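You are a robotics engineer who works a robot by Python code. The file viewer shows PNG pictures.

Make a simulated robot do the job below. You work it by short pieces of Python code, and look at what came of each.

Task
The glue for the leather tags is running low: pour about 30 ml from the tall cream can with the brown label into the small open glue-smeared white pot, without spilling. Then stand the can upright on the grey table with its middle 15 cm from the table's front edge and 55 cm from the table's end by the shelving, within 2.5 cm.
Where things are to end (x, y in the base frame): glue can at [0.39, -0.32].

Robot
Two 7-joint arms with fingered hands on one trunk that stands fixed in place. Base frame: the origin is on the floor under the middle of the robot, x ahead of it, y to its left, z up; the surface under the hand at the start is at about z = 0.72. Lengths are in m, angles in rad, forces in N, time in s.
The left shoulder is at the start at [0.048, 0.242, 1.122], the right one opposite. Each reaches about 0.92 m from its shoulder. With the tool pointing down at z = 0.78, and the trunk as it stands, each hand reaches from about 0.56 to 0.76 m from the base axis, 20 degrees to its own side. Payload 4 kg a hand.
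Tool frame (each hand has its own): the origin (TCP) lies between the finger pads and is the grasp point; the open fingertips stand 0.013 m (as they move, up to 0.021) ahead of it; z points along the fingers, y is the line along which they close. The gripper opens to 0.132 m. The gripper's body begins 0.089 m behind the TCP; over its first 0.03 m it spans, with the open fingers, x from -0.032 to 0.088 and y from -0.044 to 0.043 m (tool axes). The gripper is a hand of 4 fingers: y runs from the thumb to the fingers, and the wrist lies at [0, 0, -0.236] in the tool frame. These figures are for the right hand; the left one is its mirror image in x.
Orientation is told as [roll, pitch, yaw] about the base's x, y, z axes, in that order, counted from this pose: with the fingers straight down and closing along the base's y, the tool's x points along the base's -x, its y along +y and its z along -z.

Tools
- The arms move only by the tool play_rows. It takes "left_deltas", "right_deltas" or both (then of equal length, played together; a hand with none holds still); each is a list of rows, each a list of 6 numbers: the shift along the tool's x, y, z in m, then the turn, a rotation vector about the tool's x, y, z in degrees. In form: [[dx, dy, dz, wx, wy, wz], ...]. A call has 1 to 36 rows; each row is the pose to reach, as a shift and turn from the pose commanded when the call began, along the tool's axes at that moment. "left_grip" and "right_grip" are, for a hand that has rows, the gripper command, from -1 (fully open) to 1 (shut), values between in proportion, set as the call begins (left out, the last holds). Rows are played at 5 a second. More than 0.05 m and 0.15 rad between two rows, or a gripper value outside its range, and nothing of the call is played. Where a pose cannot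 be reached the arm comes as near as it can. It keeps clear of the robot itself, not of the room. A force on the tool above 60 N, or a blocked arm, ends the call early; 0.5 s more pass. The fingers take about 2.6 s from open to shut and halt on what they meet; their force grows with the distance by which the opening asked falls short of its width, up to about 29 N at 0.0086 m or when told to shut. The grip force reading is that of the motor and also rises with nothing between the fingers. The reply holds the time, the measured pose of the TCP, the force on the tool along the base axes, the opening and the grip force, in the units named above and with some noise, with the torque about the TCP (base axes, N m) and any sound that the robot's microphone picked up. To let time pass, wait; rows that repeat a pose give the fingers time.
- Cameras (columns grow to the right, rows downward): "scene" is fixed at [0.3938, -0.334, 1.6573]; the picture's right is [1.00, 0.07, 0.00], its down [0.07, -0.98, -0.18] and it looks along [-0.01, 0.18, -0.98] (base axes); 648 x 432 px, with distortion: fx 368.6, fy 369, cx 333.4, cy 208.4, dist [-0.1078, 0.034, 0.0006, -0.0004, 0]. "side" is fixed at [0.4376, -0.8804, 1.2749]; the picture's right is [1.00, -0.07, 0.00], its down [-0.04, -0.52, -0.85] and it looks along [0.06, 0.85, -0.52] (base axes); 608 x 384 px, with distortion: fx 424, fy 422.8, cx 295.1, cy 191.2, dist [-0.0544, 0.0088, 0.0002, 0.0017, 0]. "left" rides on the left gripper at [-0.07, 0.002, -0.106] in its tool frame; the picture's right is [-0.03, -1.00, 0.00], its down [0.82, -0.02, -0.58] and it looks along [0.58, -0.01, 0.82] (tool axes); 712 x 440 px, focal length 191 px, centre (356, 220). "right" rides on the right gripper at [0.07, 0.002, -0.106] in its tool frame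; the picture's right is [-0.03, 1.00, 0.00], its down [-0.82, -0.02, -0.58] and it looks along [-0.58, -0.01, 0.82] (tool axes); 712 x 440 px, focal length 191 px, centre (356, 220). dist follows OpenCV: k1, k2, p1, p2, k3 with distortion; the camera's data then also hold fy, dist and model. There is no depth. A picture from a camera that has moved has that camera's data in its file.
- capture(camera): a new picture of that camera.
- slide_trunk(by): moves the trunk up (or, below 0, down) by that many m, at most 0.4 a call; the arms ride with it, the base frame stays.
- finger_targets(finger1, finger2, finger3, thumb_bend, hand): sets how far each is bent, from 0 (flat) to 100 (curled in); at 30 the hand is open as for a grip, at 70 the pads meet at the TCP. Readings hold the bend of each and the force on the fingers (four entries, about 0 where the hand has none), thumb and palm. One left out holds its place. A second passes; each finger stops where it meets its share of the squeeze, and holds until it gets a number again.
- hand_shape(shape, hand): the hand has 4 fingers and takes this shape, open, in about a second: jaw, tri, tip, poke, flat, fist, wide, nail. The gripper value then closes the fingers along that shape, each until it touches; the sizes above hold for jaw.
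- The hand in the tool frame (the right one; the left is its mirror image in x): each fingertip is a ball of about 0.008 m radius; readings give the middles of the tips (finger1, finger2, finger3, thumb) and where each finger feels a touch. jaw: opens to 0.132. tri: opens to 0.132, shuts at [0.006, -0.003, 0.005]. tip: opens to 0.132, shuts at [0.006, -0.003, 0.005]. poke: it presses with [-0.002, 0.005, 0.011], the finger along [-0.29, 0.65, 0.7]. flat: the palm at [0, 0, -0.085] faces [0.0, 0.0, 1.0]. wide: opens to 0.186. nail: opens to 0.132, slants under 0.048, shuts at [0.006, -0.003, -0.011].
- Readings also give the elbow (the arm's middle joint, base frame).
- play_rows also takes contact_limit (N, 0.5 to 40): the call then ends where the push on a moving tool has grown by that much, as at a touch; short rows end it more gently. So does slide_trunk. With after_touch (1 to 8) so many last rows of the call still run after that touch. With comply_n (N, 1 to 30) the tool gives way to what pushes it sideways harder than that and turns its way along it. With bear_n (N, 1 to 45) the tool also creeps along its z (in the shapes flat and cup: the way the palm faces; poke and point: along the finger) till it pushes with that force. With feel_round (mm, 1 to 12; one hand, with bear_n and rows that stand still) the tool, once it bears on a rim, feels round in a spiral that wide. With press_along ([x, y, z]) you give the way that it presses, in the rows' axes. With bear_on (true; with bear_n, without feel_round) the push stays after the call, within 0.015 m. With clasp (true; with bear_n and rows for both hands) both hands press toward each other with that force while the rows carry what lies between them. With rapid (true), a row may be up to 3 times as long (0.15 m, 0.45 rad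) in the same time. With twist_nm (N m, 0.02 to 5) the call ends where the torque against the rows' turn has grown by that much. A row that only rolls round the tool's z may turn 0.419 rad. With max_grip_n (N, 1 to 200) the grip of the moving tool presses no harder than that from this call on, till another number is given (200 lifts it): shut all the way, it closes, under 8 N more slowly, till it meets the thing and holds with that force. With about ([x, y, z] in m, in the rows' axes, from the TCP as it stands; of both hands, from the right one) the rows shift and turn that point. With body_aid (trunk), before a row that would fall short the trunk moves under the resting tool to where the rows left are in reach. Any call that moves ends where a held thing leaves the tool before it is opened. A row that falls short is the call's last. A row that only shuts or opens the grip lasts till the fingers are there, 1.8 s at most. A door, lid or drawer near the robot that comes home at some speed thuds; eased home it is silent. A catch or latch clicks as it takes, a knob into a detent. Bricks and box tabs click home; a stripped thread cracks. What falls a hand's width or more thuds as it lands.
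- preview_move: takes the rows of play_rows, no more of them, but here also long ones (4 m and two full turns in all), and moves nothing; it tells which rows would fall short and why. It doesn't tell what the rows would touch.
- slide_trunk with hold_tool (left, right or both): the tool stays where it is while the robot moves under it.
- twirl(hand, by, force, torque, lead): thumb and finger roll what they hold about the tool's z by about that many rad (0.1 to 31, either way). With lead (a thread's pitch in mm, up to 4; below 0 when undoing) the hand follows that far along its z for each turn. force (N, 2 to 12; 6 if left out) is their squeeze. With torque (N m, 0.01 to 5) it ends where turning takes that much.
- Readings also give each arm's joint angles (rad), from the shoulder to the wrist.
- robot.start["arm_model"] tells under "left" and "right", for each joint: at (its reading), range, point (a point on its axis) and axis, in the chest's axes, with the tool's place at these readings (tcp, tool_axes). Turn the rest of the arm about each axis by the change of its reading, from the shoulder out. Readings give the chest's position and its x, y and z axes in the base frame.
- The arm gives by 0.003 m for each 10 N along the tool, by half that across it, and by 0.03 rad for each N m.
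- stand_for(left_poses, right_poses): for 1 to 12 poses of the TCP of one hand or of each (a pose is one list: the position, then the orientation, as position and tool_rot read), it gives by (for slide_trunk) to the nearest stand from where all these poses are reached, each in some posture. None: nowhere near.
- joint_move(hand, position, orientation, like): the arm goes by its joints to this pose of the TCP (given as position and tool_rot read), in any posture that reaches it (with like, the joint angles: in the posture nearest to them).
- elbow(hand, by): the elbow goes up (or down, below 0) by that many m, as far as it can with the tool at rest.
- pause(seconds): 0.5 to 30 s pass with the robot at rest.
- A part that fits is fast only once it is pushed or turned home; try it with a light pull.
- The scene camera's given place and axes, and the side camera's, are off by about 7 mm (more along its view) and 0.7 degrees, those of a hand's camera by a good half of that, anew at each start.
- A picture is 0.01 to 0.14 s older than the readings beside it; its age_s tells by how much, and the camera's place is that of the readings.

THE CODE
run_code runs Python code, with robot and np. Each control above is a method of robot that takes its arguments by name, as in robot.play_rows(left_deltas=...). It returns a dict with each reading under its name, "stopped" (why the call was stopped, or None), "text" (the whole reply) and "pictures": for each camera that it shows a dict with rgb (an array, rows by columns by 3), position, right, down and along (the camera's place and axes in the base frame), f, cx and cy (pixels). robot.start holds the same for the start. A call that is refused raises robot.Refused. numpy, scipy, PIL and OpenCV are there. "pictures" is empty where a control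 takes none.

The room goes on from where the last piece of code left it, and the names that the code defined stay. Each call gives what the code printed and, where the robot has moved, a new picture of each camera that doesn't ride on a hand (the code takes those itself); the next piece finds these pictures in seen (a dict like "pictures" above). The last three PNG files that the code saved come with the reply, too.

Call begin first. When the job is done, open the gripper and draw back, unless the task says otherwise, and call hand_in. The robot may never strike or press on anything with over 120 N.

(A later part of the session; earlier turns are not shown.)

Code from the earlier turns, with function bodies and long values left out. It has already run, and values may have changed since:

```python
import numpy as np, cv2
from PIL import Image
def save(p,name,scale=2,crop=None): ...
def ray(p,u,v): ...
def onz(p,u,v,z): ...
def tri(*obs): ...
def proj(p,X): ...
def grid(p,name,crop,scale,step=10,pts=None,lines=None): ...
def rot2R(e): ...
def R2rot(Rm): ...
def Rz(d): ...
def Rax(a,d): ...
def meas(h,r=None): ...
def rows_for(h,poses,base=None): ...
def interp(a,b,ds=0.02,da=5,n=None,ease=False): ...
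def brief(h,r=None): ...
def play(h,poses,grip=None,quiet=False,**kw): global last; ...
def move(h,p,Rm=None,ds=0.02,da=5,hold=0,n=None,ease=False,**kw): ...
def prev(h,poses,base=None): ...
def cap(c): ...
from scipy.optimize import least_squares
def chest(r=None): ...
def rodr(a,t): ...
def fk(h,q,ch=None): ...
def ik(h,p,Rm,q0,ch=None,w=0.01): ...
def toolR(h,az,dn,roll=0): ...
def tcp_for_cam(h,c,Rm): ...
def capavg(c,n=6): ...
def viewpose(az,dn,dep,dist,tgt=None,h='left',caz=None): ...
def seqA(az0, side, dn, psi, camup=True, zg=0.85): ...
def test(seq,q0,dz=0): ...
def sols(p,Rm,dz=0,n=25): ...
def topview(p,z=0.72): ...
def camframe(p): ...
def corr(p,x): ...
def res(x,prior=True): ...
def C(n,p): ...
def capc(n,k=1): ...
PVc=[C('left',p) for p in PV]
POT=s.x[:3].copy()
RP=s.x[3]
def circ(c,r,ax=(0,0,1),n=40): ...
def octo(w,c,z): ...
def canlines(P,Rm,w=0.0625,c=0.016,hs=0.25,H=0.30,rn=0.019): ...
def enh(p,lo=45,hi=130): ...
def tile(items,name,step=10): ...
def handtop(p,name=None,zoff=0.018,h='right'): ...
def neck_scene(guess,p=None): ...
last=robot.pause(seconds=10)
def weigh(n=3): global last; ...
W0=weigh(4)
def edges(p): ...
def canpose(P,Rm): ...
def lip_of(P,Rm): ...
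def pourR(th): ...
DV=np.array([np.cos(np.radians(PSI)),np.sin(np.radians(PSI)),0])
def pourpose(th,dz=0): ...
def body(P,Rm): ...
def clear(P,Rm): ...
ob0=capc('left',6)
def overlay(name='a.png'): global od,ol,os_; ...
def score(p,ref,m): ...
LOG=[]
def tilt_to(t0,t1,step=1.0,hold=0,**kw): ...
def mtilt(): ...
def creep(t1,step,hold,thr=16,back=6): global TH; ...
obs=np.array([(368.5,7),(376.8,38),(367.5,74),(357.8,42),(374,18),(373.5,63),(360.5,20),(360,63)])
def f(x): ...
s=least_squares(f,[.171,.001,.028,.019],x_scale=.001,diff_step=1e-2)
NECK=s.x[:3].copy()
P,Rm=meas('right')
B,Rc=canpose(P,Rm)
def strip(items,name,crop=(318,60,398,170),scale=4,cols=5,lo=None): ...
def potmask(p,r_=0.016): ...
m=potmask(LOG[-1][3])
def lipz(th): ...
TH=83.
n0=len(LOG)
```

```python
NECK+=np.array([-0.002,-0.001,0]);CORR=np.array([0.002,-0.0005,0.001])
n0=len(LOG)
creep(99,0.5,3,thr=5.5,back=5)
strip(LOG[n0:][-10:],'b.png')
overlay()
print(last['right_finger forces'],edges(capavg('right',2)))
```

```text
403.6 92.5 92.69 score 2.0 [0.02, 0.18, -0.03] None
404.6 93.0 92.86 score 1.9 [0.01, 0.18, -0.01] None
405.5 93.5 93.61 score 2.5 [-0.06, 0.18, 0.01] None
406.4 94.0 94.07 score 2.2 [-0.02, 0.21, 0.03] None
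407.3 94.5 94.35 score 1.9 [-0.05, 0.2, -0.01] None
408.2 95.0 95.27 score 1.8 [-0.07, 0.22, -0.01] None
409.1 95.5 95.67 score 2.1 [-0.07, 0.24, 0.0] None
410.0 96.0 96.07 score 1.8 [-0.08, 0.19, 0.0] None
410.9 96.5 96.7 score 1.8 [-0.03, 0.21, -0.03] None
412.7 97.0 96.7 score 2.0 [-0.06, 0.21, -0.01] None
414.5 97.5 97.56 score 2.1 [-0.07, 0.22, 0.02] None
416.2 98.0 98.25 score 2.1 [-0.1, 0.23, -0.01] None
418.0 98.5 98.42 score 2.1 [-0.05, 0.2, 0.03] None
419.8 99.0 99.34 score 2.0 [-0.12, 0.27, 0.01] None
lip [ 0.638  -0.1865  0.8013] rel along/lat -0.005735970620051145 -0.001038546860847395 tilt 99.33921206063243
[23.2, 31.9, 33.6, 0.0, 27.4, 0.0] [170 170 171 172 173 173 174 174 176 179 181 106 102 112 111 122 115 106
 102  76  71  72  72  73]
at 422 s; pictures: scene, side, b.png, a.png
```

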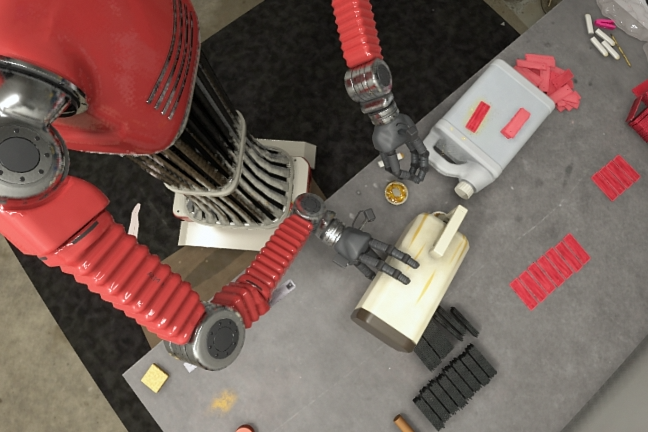

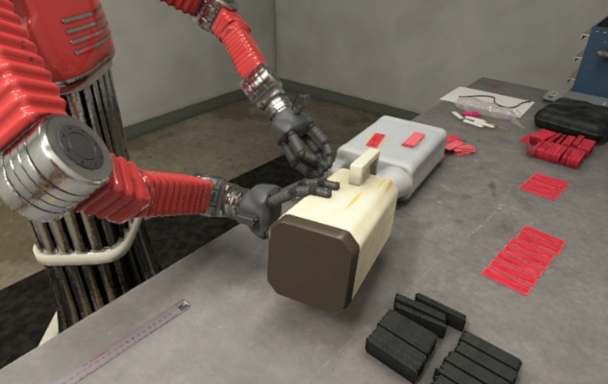

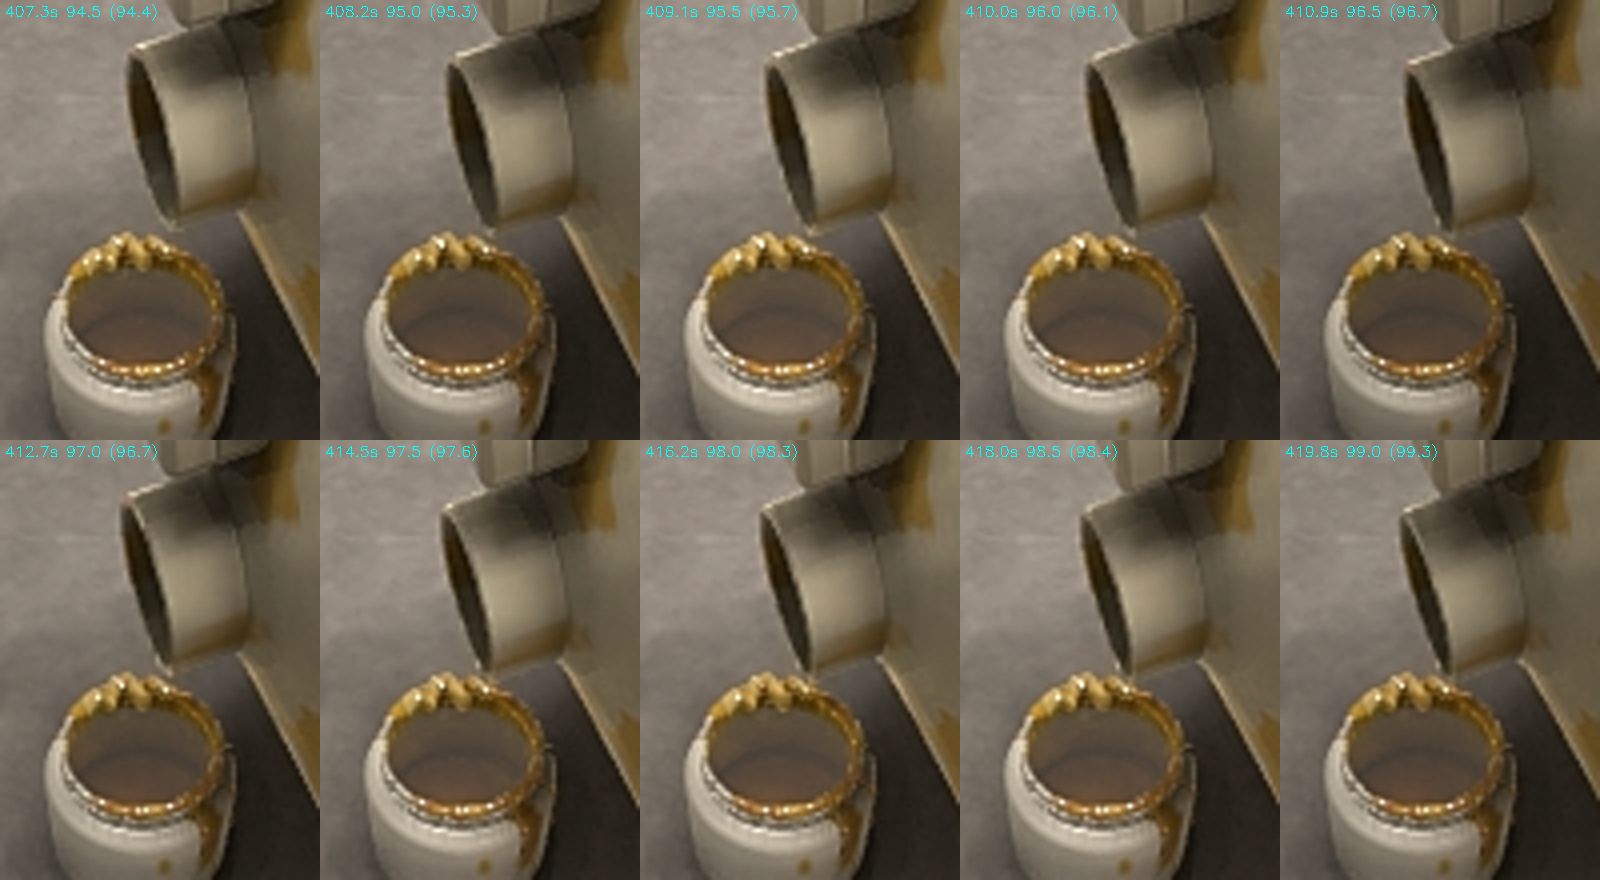

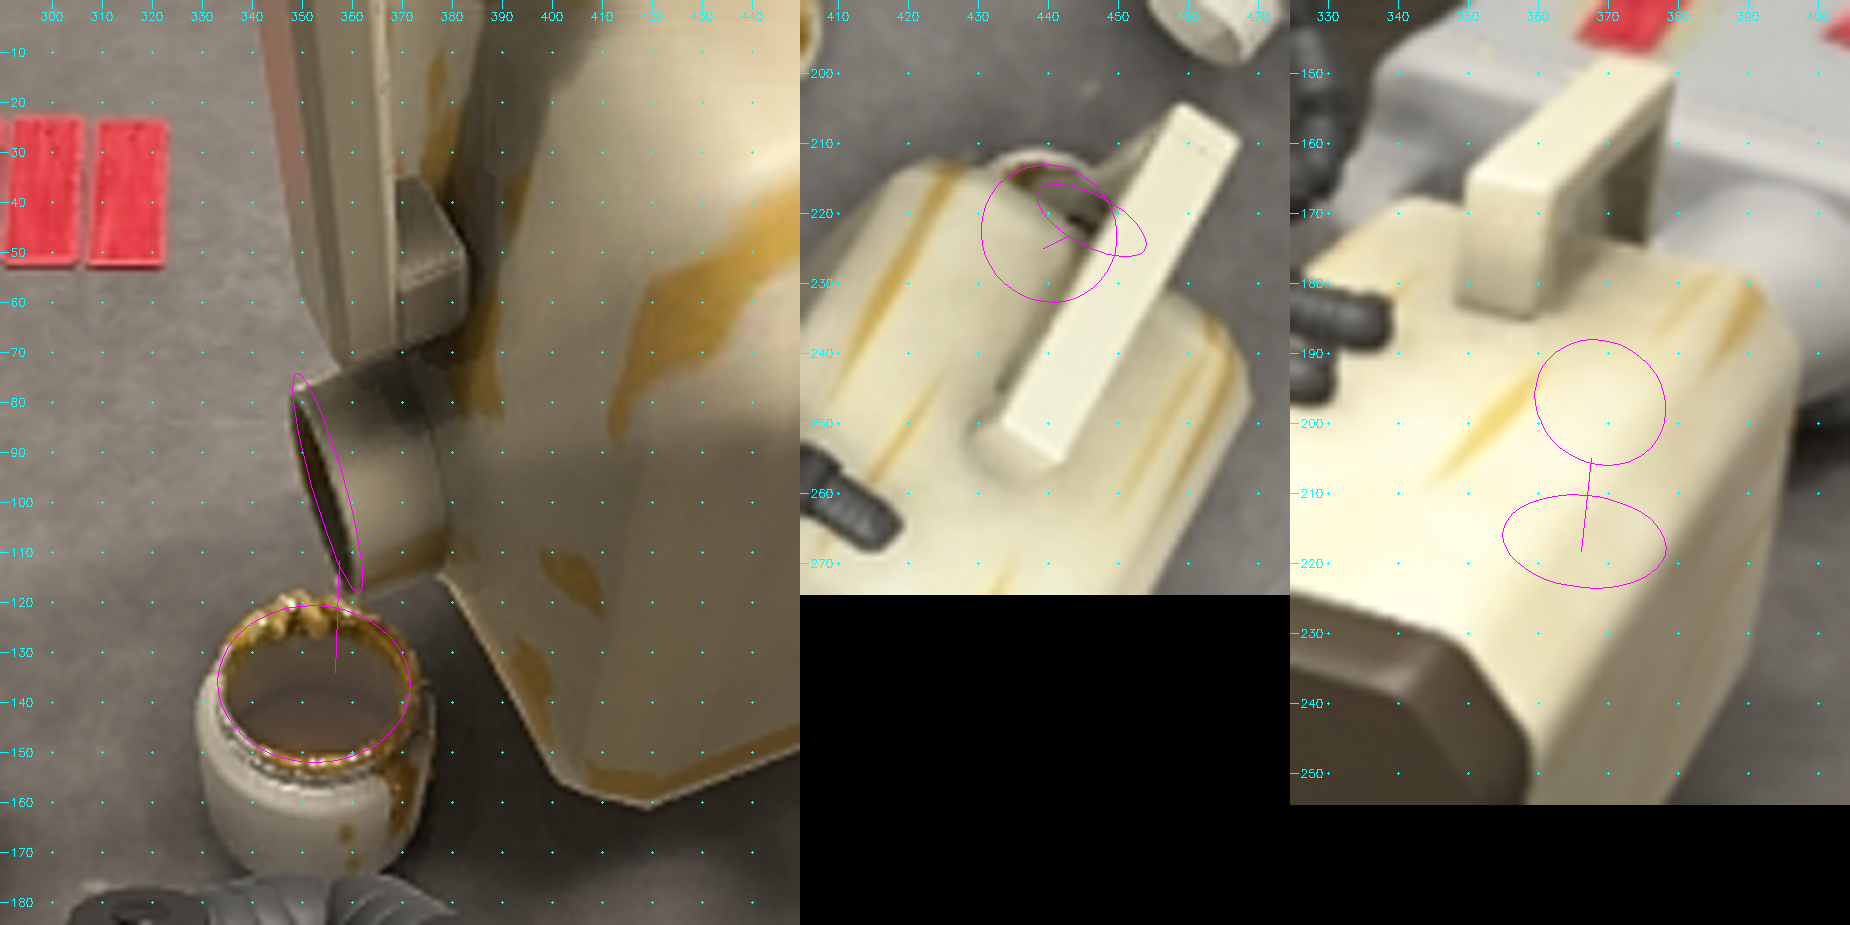

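```python
p99=cap('left')
tilt_to(TH,92,1.5,3);TH=92.
t0=last['time'];pp=capc('left',8);last=robot.pause(seconds=0.5);print('clock between calls',last['time']-t0-0.5)
W1=weigh(2);print('lost g',(W0-W1)/9.81*1000)
def levelprof(p,cols=(345,353)):
    g=p['rgb'].astype(float).mean(2);return np.round(g[126:146,cols[0]:cols[1]].mean(1),1)
for p in (ob0,LOG[n0][3],LOG[-1][3],pp): print(levelprof(p))
tile([(enh(ob0,20,140),(320,95,420,185),6,None),(enh(ol,20,140),(320,95,420,185),6,None),(enh(pp,20,140),(320,95,420,185),6,None)],'a.png')
save(pp,'l.png')
```

```text
clock between calls 3.6000000000000227
weigh [-5.76 -5.82] mean [-0.035 -0.01  -5.79 ]
lost g 3.058103975535103
[80.7 69.8 70.4 73.6 72.5 73.3 71.3 70.5 69.4 68.3 67.  63.6 62.8 65.
 67.4 68.5 68.7 69.6 71.3 76.2]
[67.2 69.6 69.2 71.4 70.7 70.5 68.9 68.  66.6 66.  64.  61.9 61.5 64.2
 65.4 66.6 66.6 67.6 68.7 69.5]
[68.2 70.4 69.9 71.5 71.9 71.3 69.9 68.8 67.  66.2 64.9 62.  62.2 64.8
 66.  67.  67.6 68.4 69.3 70.5]
[71.2 72.9 72.  73.4 73.4 73.5 71.8 71.1 69.5 68.6 66.8 64.7 64.7 66.9
 68.7 69.9 69.5 70.3 71.1 72.6]
at 488 s; pictures: scene, side, a.png, l.png
```

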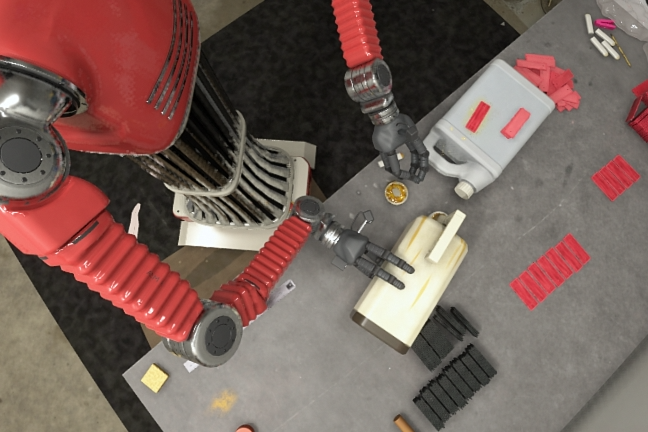

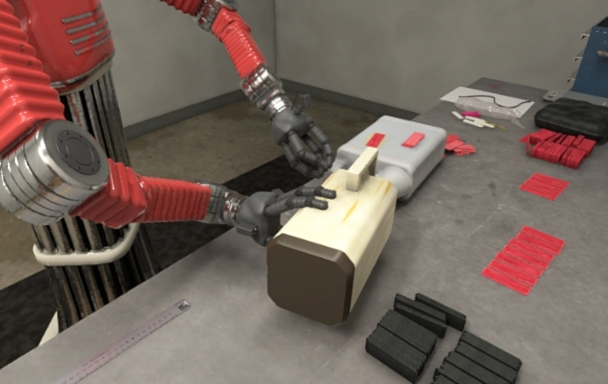

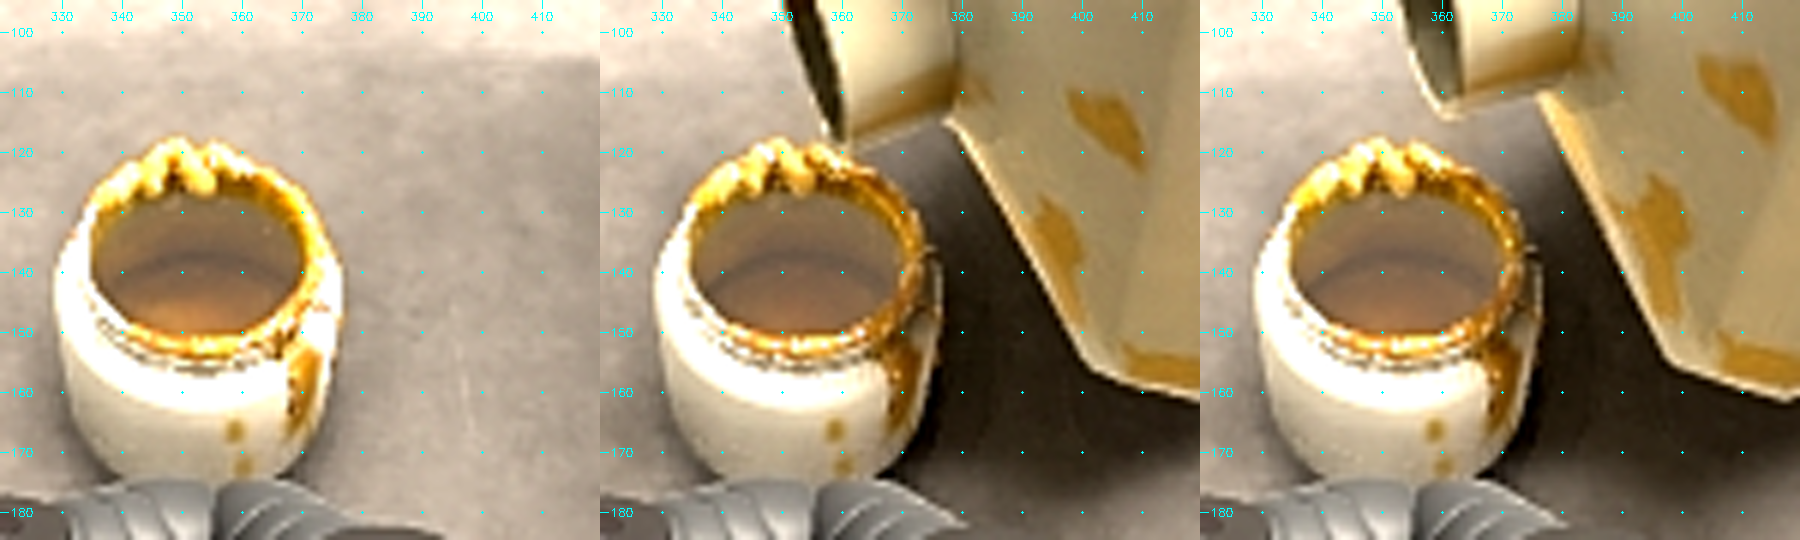

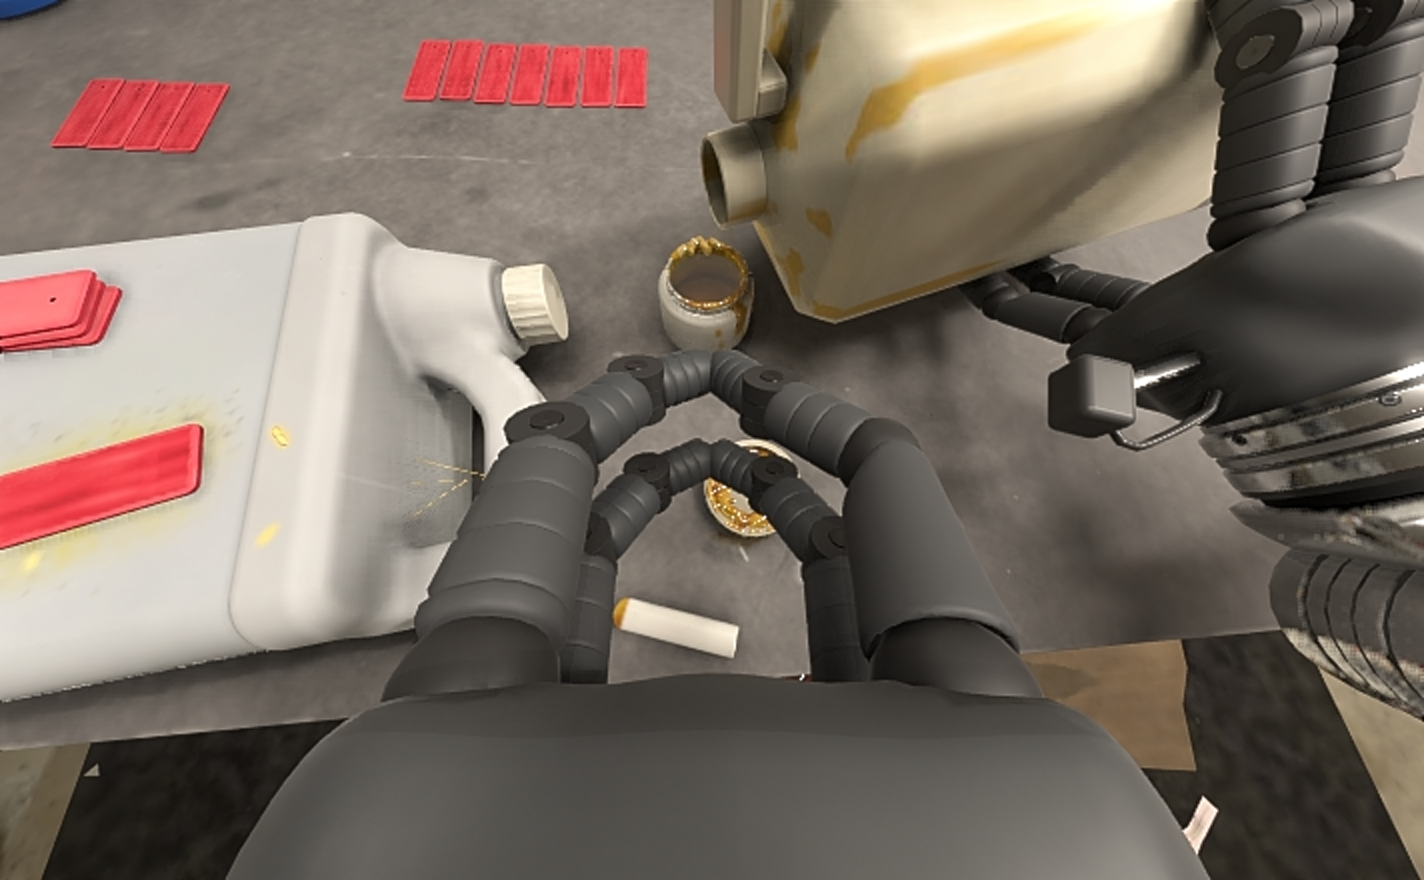

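```python
CORR=np.array([0.0025,0.0005,0.001])
tilt_to(TH,98,0.75,3);TH=98.
n0=len(LOG)
creep(104,0.5,3,thr=5,back=6)
strip(LOG[n0:][-10:],'b.png')
print(levelprof(LOG[-1][3]))
overlay()
print(levelprof(ol))
```

```text
491.6 98.5 98.71 score 2.4 [-0.1, 0.21, 0.04] None
493.4 99.0 98.71 score 2.0 [-0.1, 0.22, 0.0] None
495.1 99.5 99.8 score 2.4 [-0.1, 0.26, 0.0] None
496.8 100.0 99.97 score 1.8 [-0.15, 0.23, 0.02] None
498.6 100.5 100.54 score 1.5 [-0.1, 0.27, 0.0] None
500.3 101.0 101.0 score 51.2 [-0.14, 0.23, -0.01] None
back to 95.0
[64.1 71.  71.9 73.7 73.8 73.8 71.9 71.8 70.6 69.5 67.5 64.7 64.6 67.2
 68.7 69.6 69.5 70.5 72.3 73.4]
lip [ 0.6379 -0.1849  0.804 ] rel along/lat -0.0044166328572671715 -0.00017538852272812864 tilt 95.27121171520356
[70.9 76.4 76.5 76.8 78.2 77.5 75.6 75.3 74.3 73.3 71.3 69.1 69.5 72.7
 74.1 75.  74.7 75.7 76.7 78.4]
at 507 s; pictures: scene, side, b.png, a.png
```

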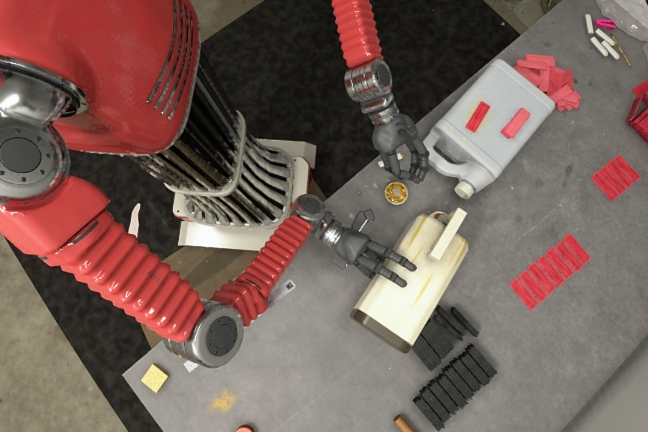

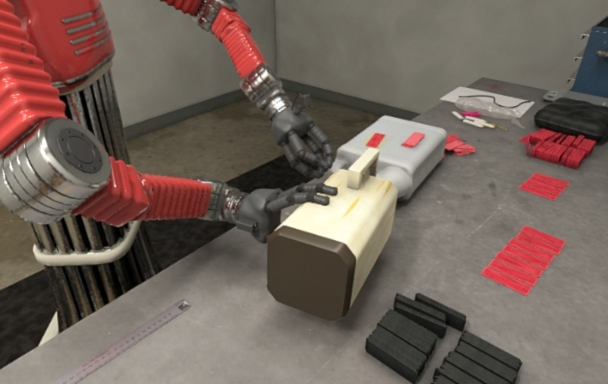

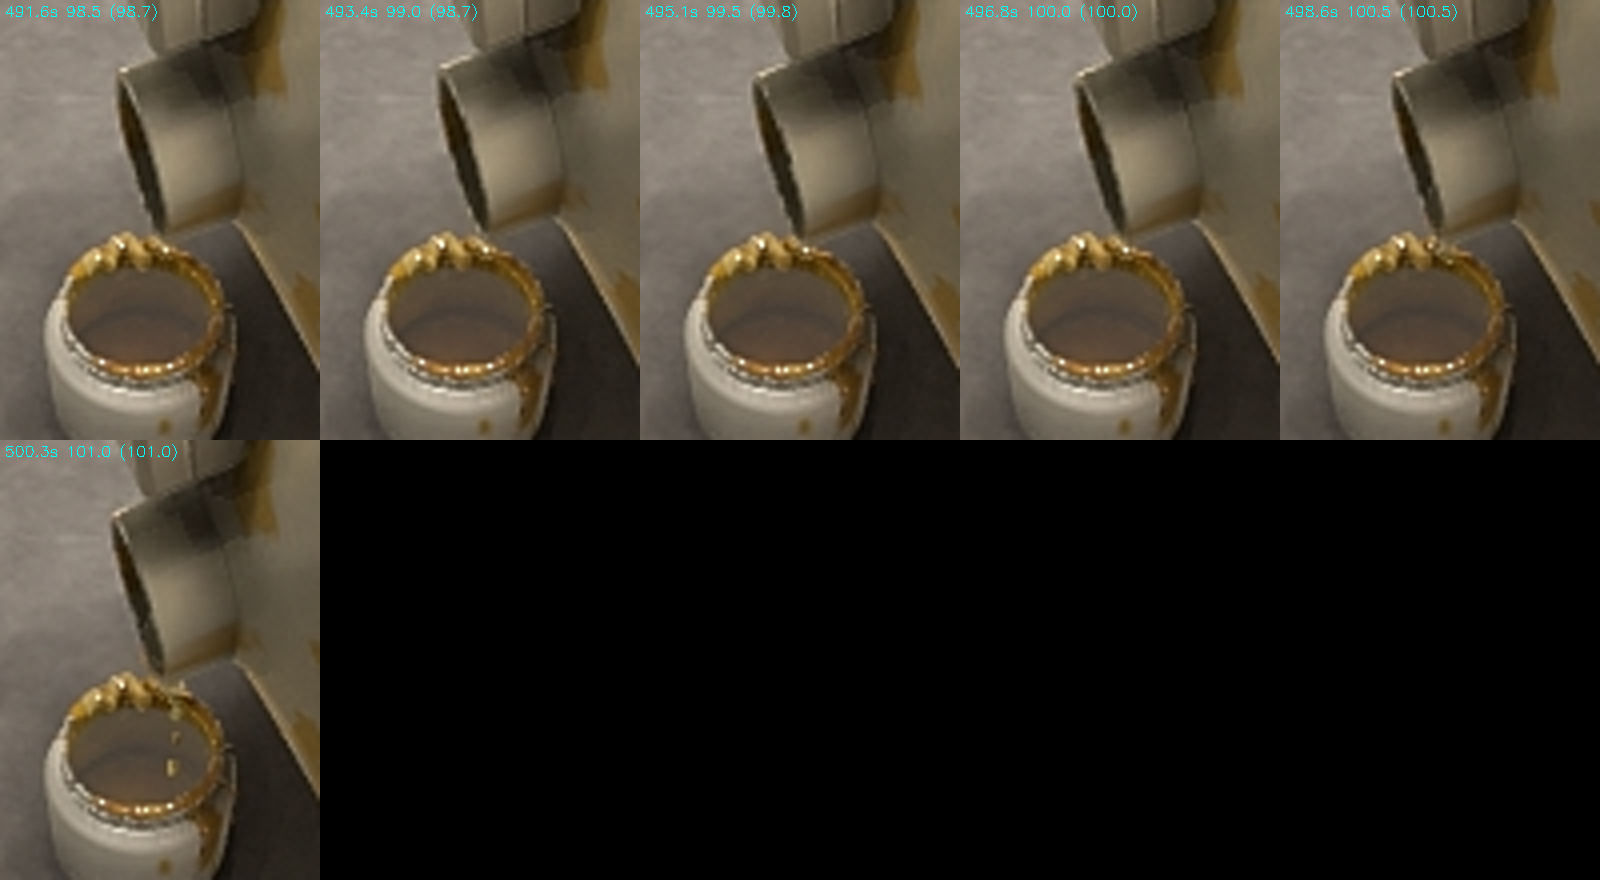

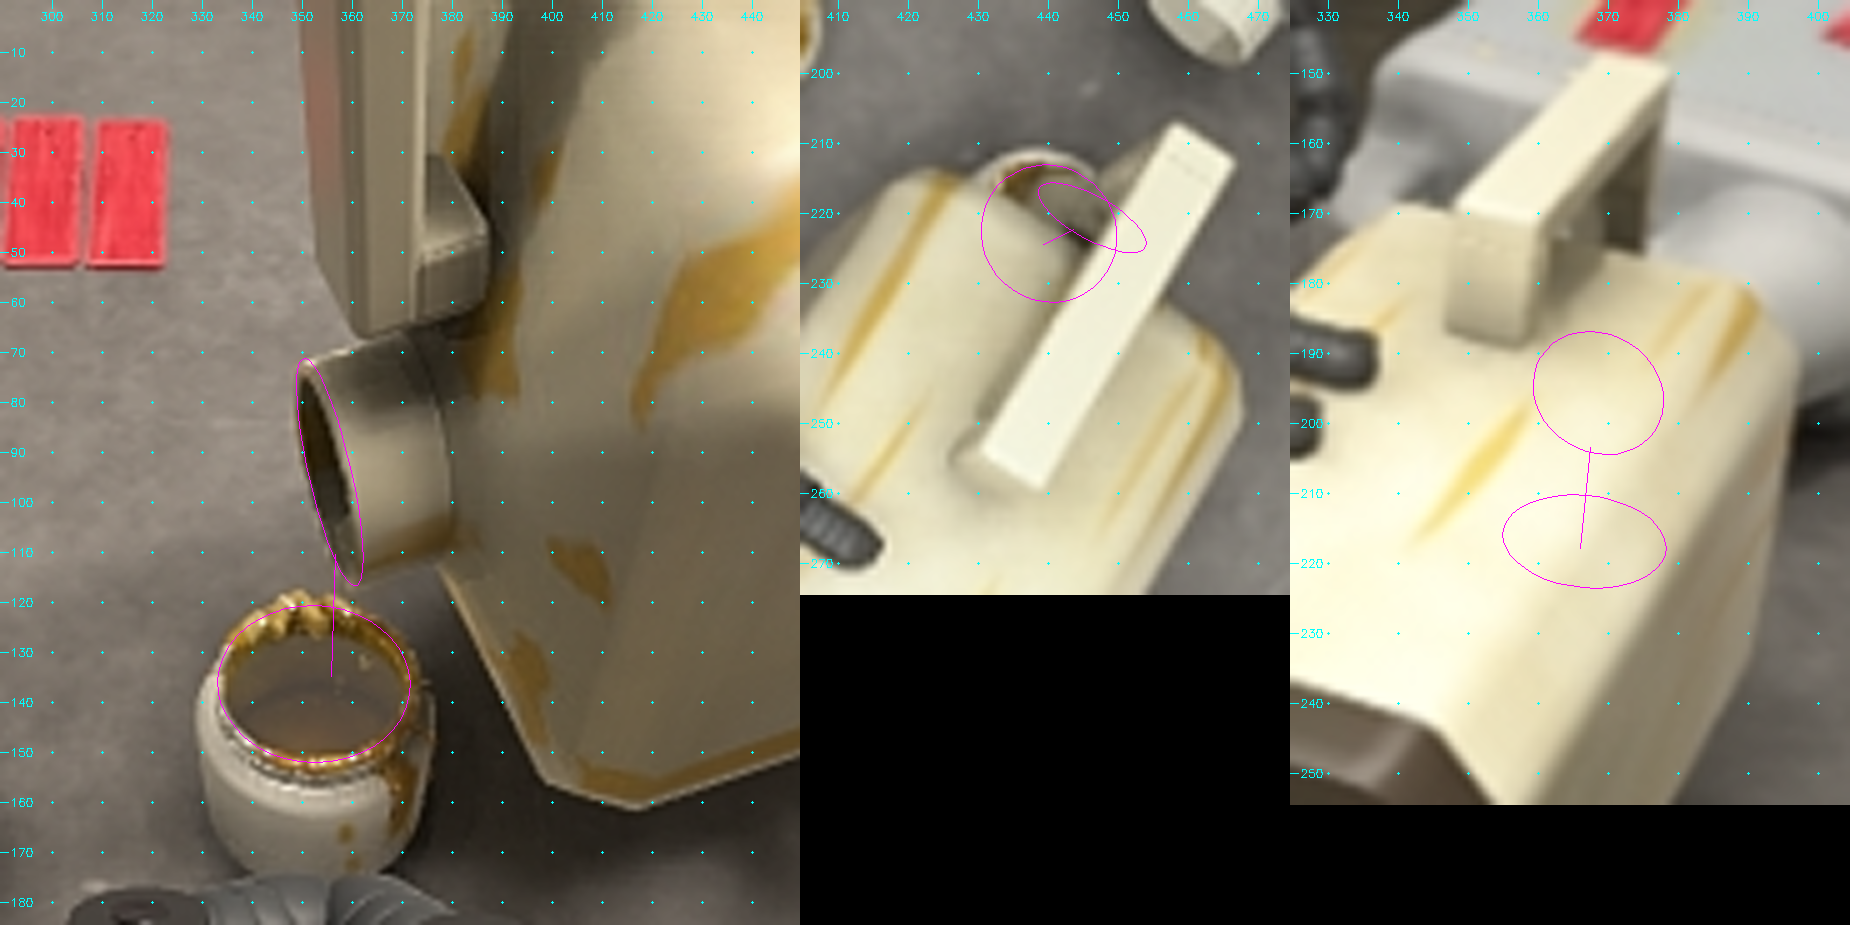

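```python
from scipy.ndimage import map_coordinates, gaussian_filter1d
RB=0.0272
def level(p,angs=None,zs=np.arange(0.733,0.7565,0.0002),ret=False):
    g=p['rgb'].astype(float).mean(2)
    o=np.array(p['position']);a0=np.arctan2(*(POT[:2]-o[:2])[::-1])
    angs=np.radians(np.arange(8,34,1.5)) if angs is None else angs
    def prof(z):
        X=np.c_[POT[0]+RB*np.cos(a0+angs),POT[1]+RB*np.sin(a0+angs),np.full(len(angs),z)];q=proj(p,X)
        return map_coordinates(g,[q[:,1],q[:,0]],order=3,prefilter=False).mean()
    zz=np.arange(zs[0]-.003,zs[-1]+.0031,.0002);v=np.array([prof(z) for z in zz])
    c=np.minimum(v[:-30],v[30:])-v[15:-15];c2=(v[:-30]+v[30:])/2-v[15:-15]
    c3=gaussian_filter1d(np.where(c>0,c2,0),2);k=np.argmax(c3)
    return (zz[15:-15][k],c3[k]) if not ret else (zz,v)
print([tuple(np.round(level(l[3]),4)) for l in LOG[-12:]],level(ob0),level(pp))
CORR=np.array([0.0025,0.0005,0.001])+0.004*DV
play('right',[pourpose(TH)]*4,quiet=True)
last=robot.pause(seconds=4)
fr=[(last['time'],TH,mtilt(),capc('left',1)) for i in range(5)]
strip(fr,'b.png',crop=(325,100,385,165),scale=5)
strip(LOG[-3:],'a.png',crop=(325,90,395,165),scale=8,cols=3)
print([level(f_[3]) for f_ in fr]);print(last['text'])
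```

```text
[(np.float64(0.7564), np.float64(7.8369)), (np.float64(0.7564), np.float64(9.298)), (np.float64(0.7564), np.float64(9.0621)), (np.float64(0.7564), np.float64(9.6817)), (np.float64(0.7564), np.float64(9.285)), (np.float64(0.7564), np.float64(8.7276)), (np.float64(0.7564), np.float64(9.2778)), (np.float64(0.7564), np.float64(8.6839)), (np.float64(0.7564), np.float64(8.9273)), (np.float64(0.7564), np.float64(9.368)), (np.float64(0.7564), np.float64(7.7243)), (np.float64(0.7564), np.float64(9.082))] (np.float64(0.7563999999999971), np.float64(12.518145810463178)) (np.float64(0.7563999999999971), np.float64(8.390223621141438))
[(np.float64(0.7563999999999971), np.float64(8.819215094532584)), (np.float64(0.7563999999999971), np.float64(8.430902560486933)), (np.float64(0.7563999999999971), np.float64(9.06951122217332)), (np.float64(0.7563999999999971), np.float64(8.318209504920322)), (np.float64(0.7563999999999971), np.float64(7.975367492584244))]
time: 512.0
left_position: [0.558, -0.087, 0.8337]
left_tool_rot: [-0.003, -0.934, -0.874]
left_ft_force: [-0.6, 0.5, 0.8]
left_mean force: [0.1, -0.03, 0.09]
left_ft_torque: [-0.02, 0.03, 0.0]
left_finger_gap: 0.0
left_gripper_force: 29.2
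left_shape: jaw
left_bend: [71.0, 71.0, 72.0, 70.0]
left_finger forces: [0.1, 0.1, 0.0, 0.1, 0.0, 0.1]
left_fingertips: [[-0.0177, 0.0046, 0.005], [0.018, 0.0046, 0.005], [0.0179, -0.0038, 0.0049], [-0.018, -0.0042, 0.0031]]
left_joint angles: [1.051, 0.347, -1.698, 1.492, -2.838, 0.466, -0.635]
left_elbow: [0.3173, 0.336, 1.0934]
right_position: [0.53, -0.3108, 0.8367]
right_tool_rot: [1.562, -0.089, -2.096]
right_ft_force: [-0.4, -0.4, -5.6]
right_mean force: [-0.03, -0.03, -5.89]
right_ft_torque: [-0.08, 0.23, 0.03]
right_finger_gap: 0.1231
right_gripper_force: 28.9
right_shape: wide
right_bend: [33.0, 34.0, 34.0, 33.0]
right_finger forces: [23.6, 32.1, 32.5, 0.0, 29.0, 0.1]
right_fingertips: [[0.0185, 0.0674, 0.0047], [-0.018, 0.0677, 0.006], [-0.0183, -0.0671, 0.006], [0.0188, -0.0678, 0.0062]]
right_touch: [[0.0174, 0.064, 0.002], [-0.0179, 0.0636, 0.0019], [-0.0185, -0.0638, 0.002], [0.0183, -0.0631, 0.0015]]
right_joint angles: [0.6, 0.649, -1.534, 1.534, 2.328, 1.63, -1.115]
right_elbow: [0.1949, -0.4294, 1.0199]
trunk travel left (down, up): [-0.5, 0.255]
chest position: [0.0079, 0.0086, 1.2777]
chest axes: [[0.9996, -0.0002, -0.0289], [0.0, 1.0, -0.0072], [0.0289, 0.0072, 0.9996]]
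at 512 s; pictures: scene, side, b.png, a.png
```

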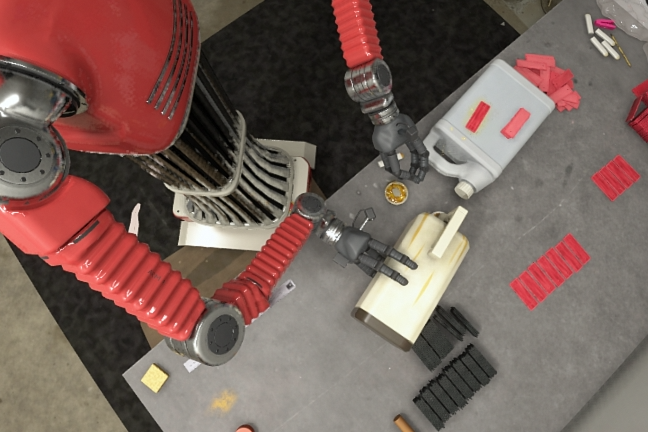

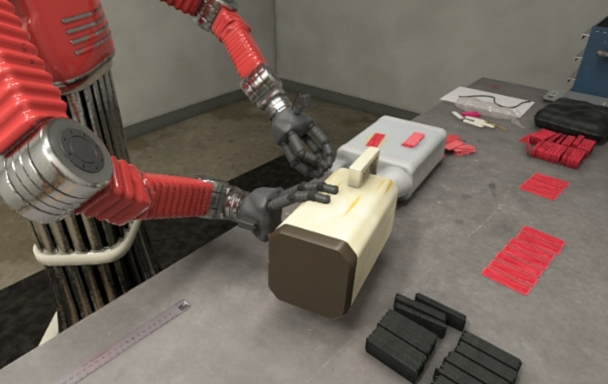

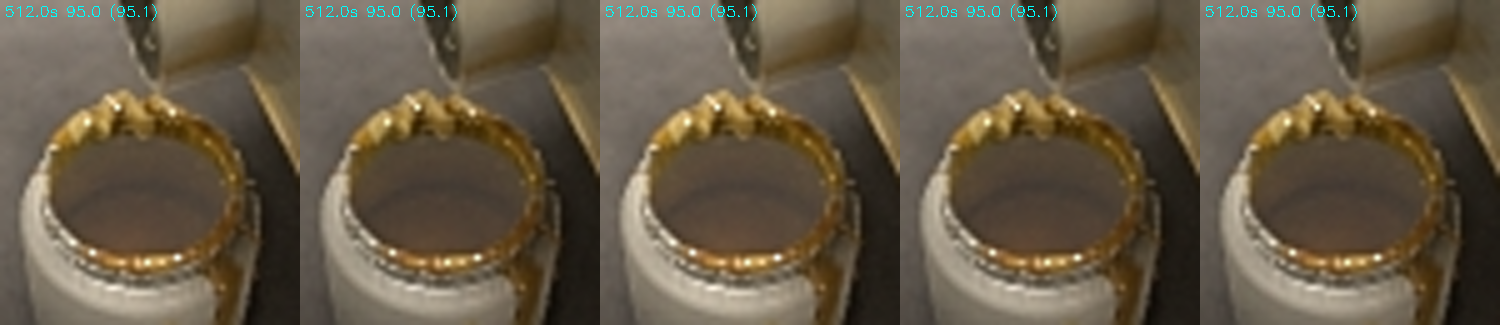

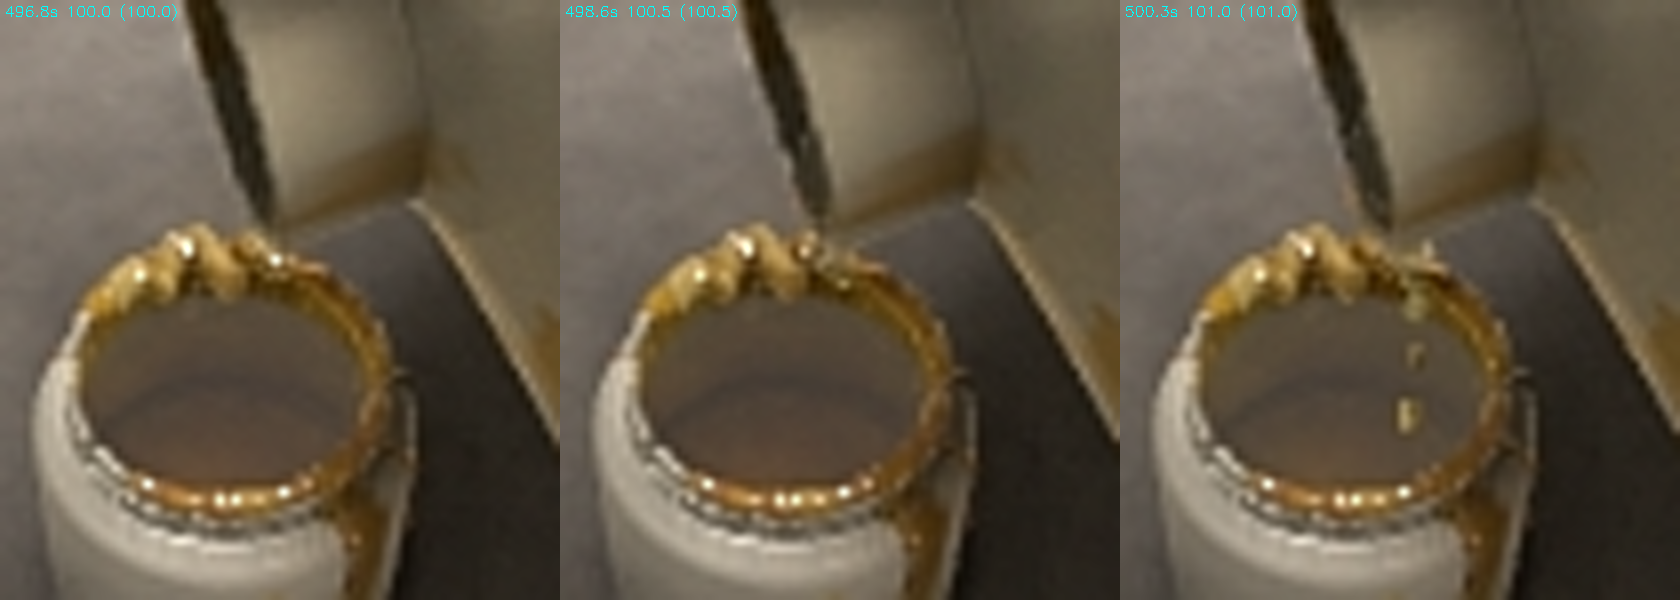

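```python
def level(p,zlo=0.733,zhi=0.7525,a=(-2,26)):
    g=p['rgb'].astype(float).mean(2)
    o=np.array(p['position']);a0=np.arctan2(*(POT[:2]-o[:2])[::-1]);angs=np.radians(np.arange(a[0],a[1],1.5))
    zz=np.arange(zlo-.003,zhi+.0031,.0002)
    X=np.stack(np.broadcast_arrays(POT[0]+RB*np.cos(a0+angs)[None],POT[1]+RB*np.sin(a0+angs)[None],zz[:,None]),-1).reshape(-1,3)
    q=proj(p,X);V=map_coordinates(g,[q[:,1],q[:,0]],order=1).reshape(len(zz),-1)
    v=gaussian_filter1d(np.median(V,1),2)
    c=np.minimum(v[:-30],v[30:])-v[15:-15];c2=(v[:-30]+v[30:])/2-v[15:-15]
    c3=gaussian_filter1d(np.where(c>0,np.minimum(c2,2*c),0),2);k=np.argmax(c3)
    return round(float(zz[15:-15][k]),4),round(float(c3[k]),1)
print([level(l[3]) for l in LOG[-12:]],level(ob0),level(pp),[level(f_[3]) for f_ in fr])
print([level(p,a=(-26,26)) for p in PVc[3:7]])
for z in (0.738,0.744,0.7505,0.754): print(z,proj(pp,[POT[0]+RB*np.cos(np.radians(-50)),POT[1]+RB*np.sin(np.radians(-50)),z]))
```

```text
[(0.7364, 2.8), (0.7358, 2.8), (0.7356, 3.0), (0.7358, 3.2), (0.7358, 3.0), (0.736, 2.9), (0.736, 3.0), (0.7358, 2.9), (0.736, 2.8), (0.736, 2.8), (0.736, 3.2), (0.736, 2.8)] (0.7358, 3.7) (0.736, 2.4) [(0.7366, 3.1), (0.7368, 3.0), (0.7366, 3.2), (0.7366, 3.1), (0.7366, 3.3)]
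[(0.7366, 1.1), (0.7358, 4.5), (0.7352, 4.7), (0.7388, 3.7)]
0.738 [[352.5377 136.1425]]
0.744 [[352.5685 133.0115]]
0.7505 [[352.6034 129.4649]]
0.754 [[352.6229 127.4846]]
at 512 s; pictures: none, as the robot has not moved
```

```python
Z0=0.7359
def pour(th,ztarget,tmax,thmax=None,back=95.):
    global TH,last
    tilt_to(TH,min(th,100.5),0.75,1);TH=min(th,100.5)
    t0=last['time'];fr=[];tl=t0;zl=None
    try:
        while True:
            t=min(TH+0.5,th);tilt_to(TH,t,1.0,0);TH=t
            p=capc('left',1);z,c=level(p);fr.append((last['time'],TH,mtilt(),p));print(last['time'],TH,round(mtilt(),2),z,c)
            if z>=ztarget or c<0.8 or last['time']-t0>tmax or last['stopped']: break
    finally:
        tilt_to(TH,back,2.0,1);TH=back
    for i in range(4):
        last=robot.pause(seconds=1);p=capc('left',1);fr.append((last['time'],TH,mtilt(),p));print(last['time'],TH,level(p))
    return fr
fr1=pour(102,0.741,14)
strip(fr1[-18:],'b.png',crop=(325,98,385,162),scale=5,cols=6)
```

```text
514.8 101.0 101.34 0.7368 3.6
516.1 101.5 101.52 0.7364 2.9
517.6 102.0 102.2 0.7364 2.6
518.7 102 102.32 0.7366 3.4
519.8 102 102.32 0.737 2.8
521.0 102 102.32 0.7378 3.7
522.2 102 102.32 0.7388 3.6
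523.4 102 102.32 0.7396 3.4
524.5 102 102.32 0.7404 3.3
525.7 102 102.32 0.741 3.9
529.4 95.0 (0.7408, 3.8)
531.3 95.0 (0.7408, 3.7)
532.5 95.0 (0.7408, 3.6)
533.5 95.0 (0.741, 2.7)
at 534 s; pictures: scene, side, b.png
```

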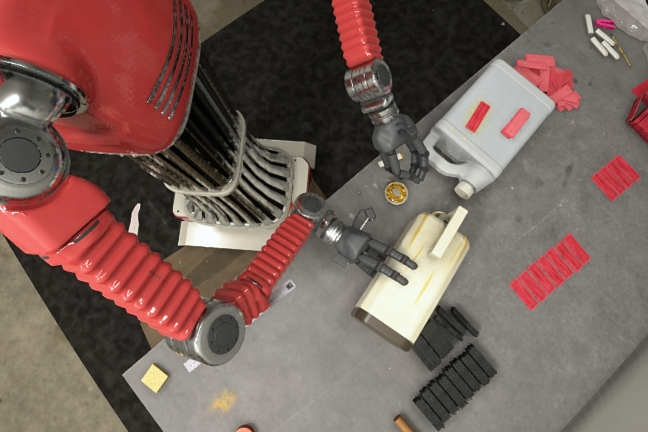

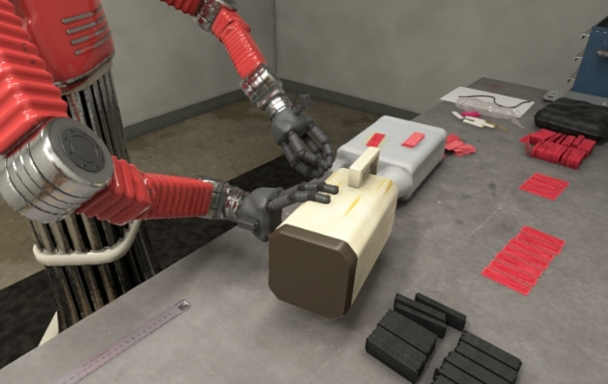

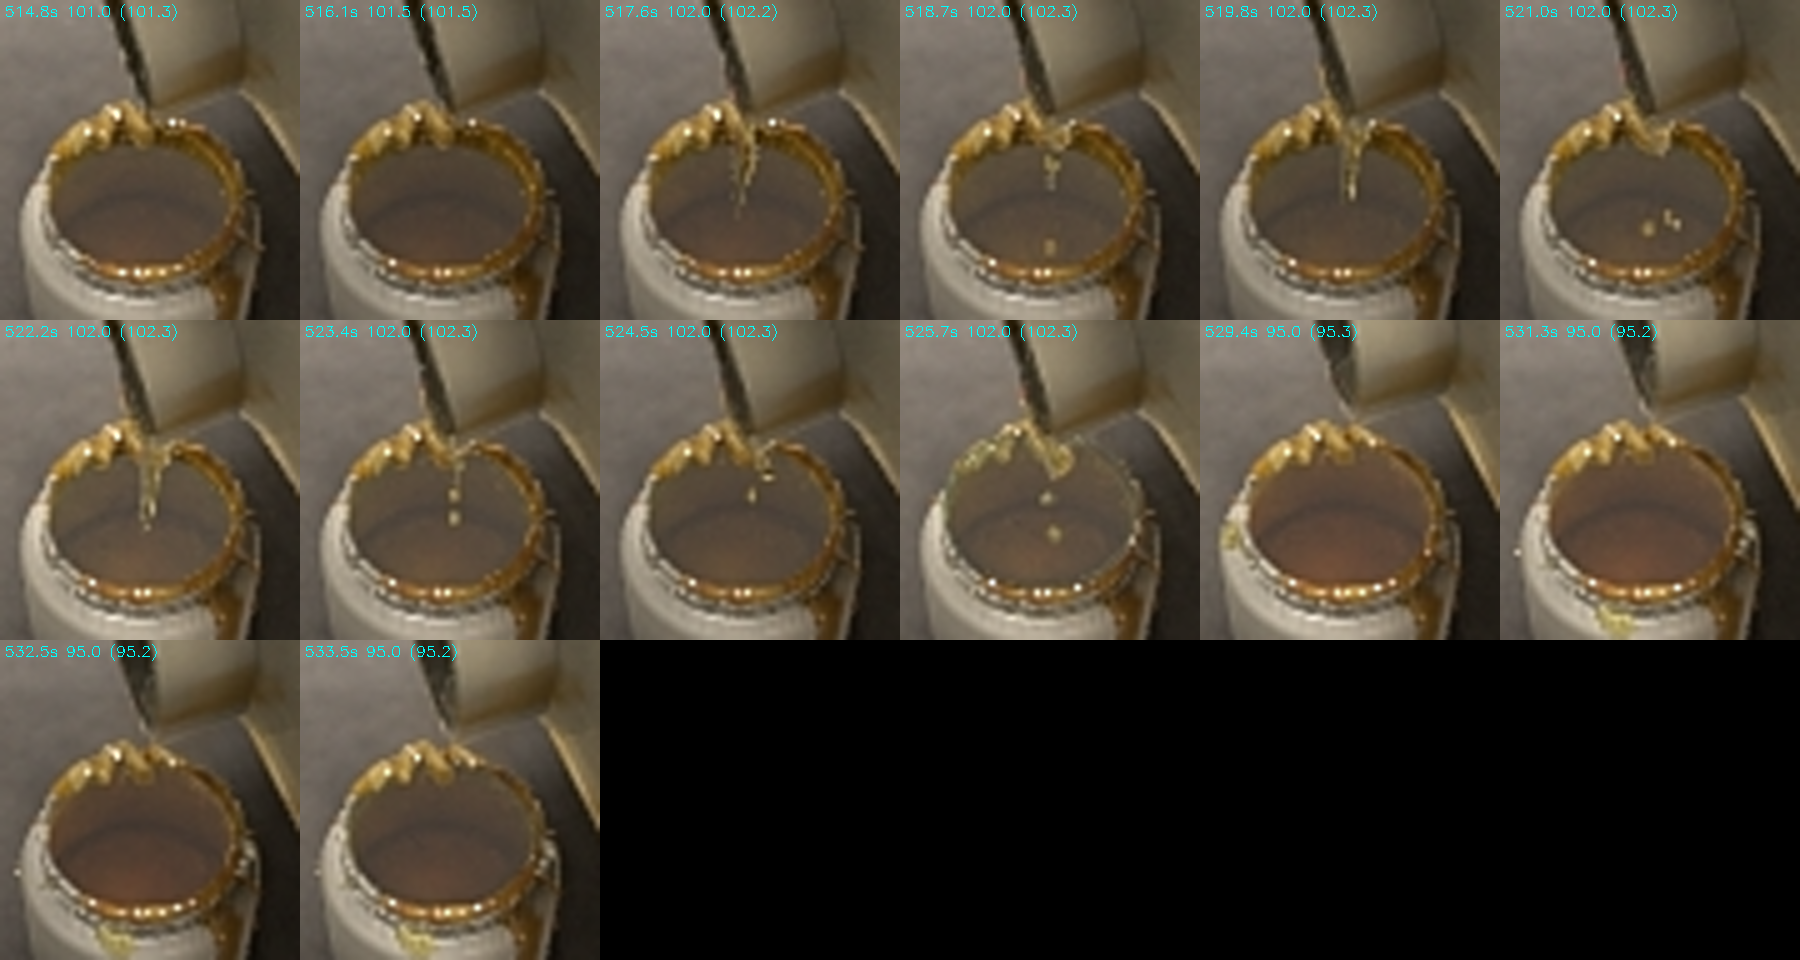

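```python
tilt_to(TH,80,1.5,2);TH=80.
W2=weigh(3);print('lost g',(W0-W2)/9.81*1000)
pq=capc('left',8)
tile([(ob0,(320,105,390,180),12,None),(pq,(320,105,390,180),12,None)],'a.png')
save(pq,'l.png')
```

```text
weigh [-5.51 -5.6  -5.52] mean [-0.0067 -0.0233 -5.5433]
lost g 28.202514441046524
at 627 s; pictures: scene, side, a.png, l.png
```

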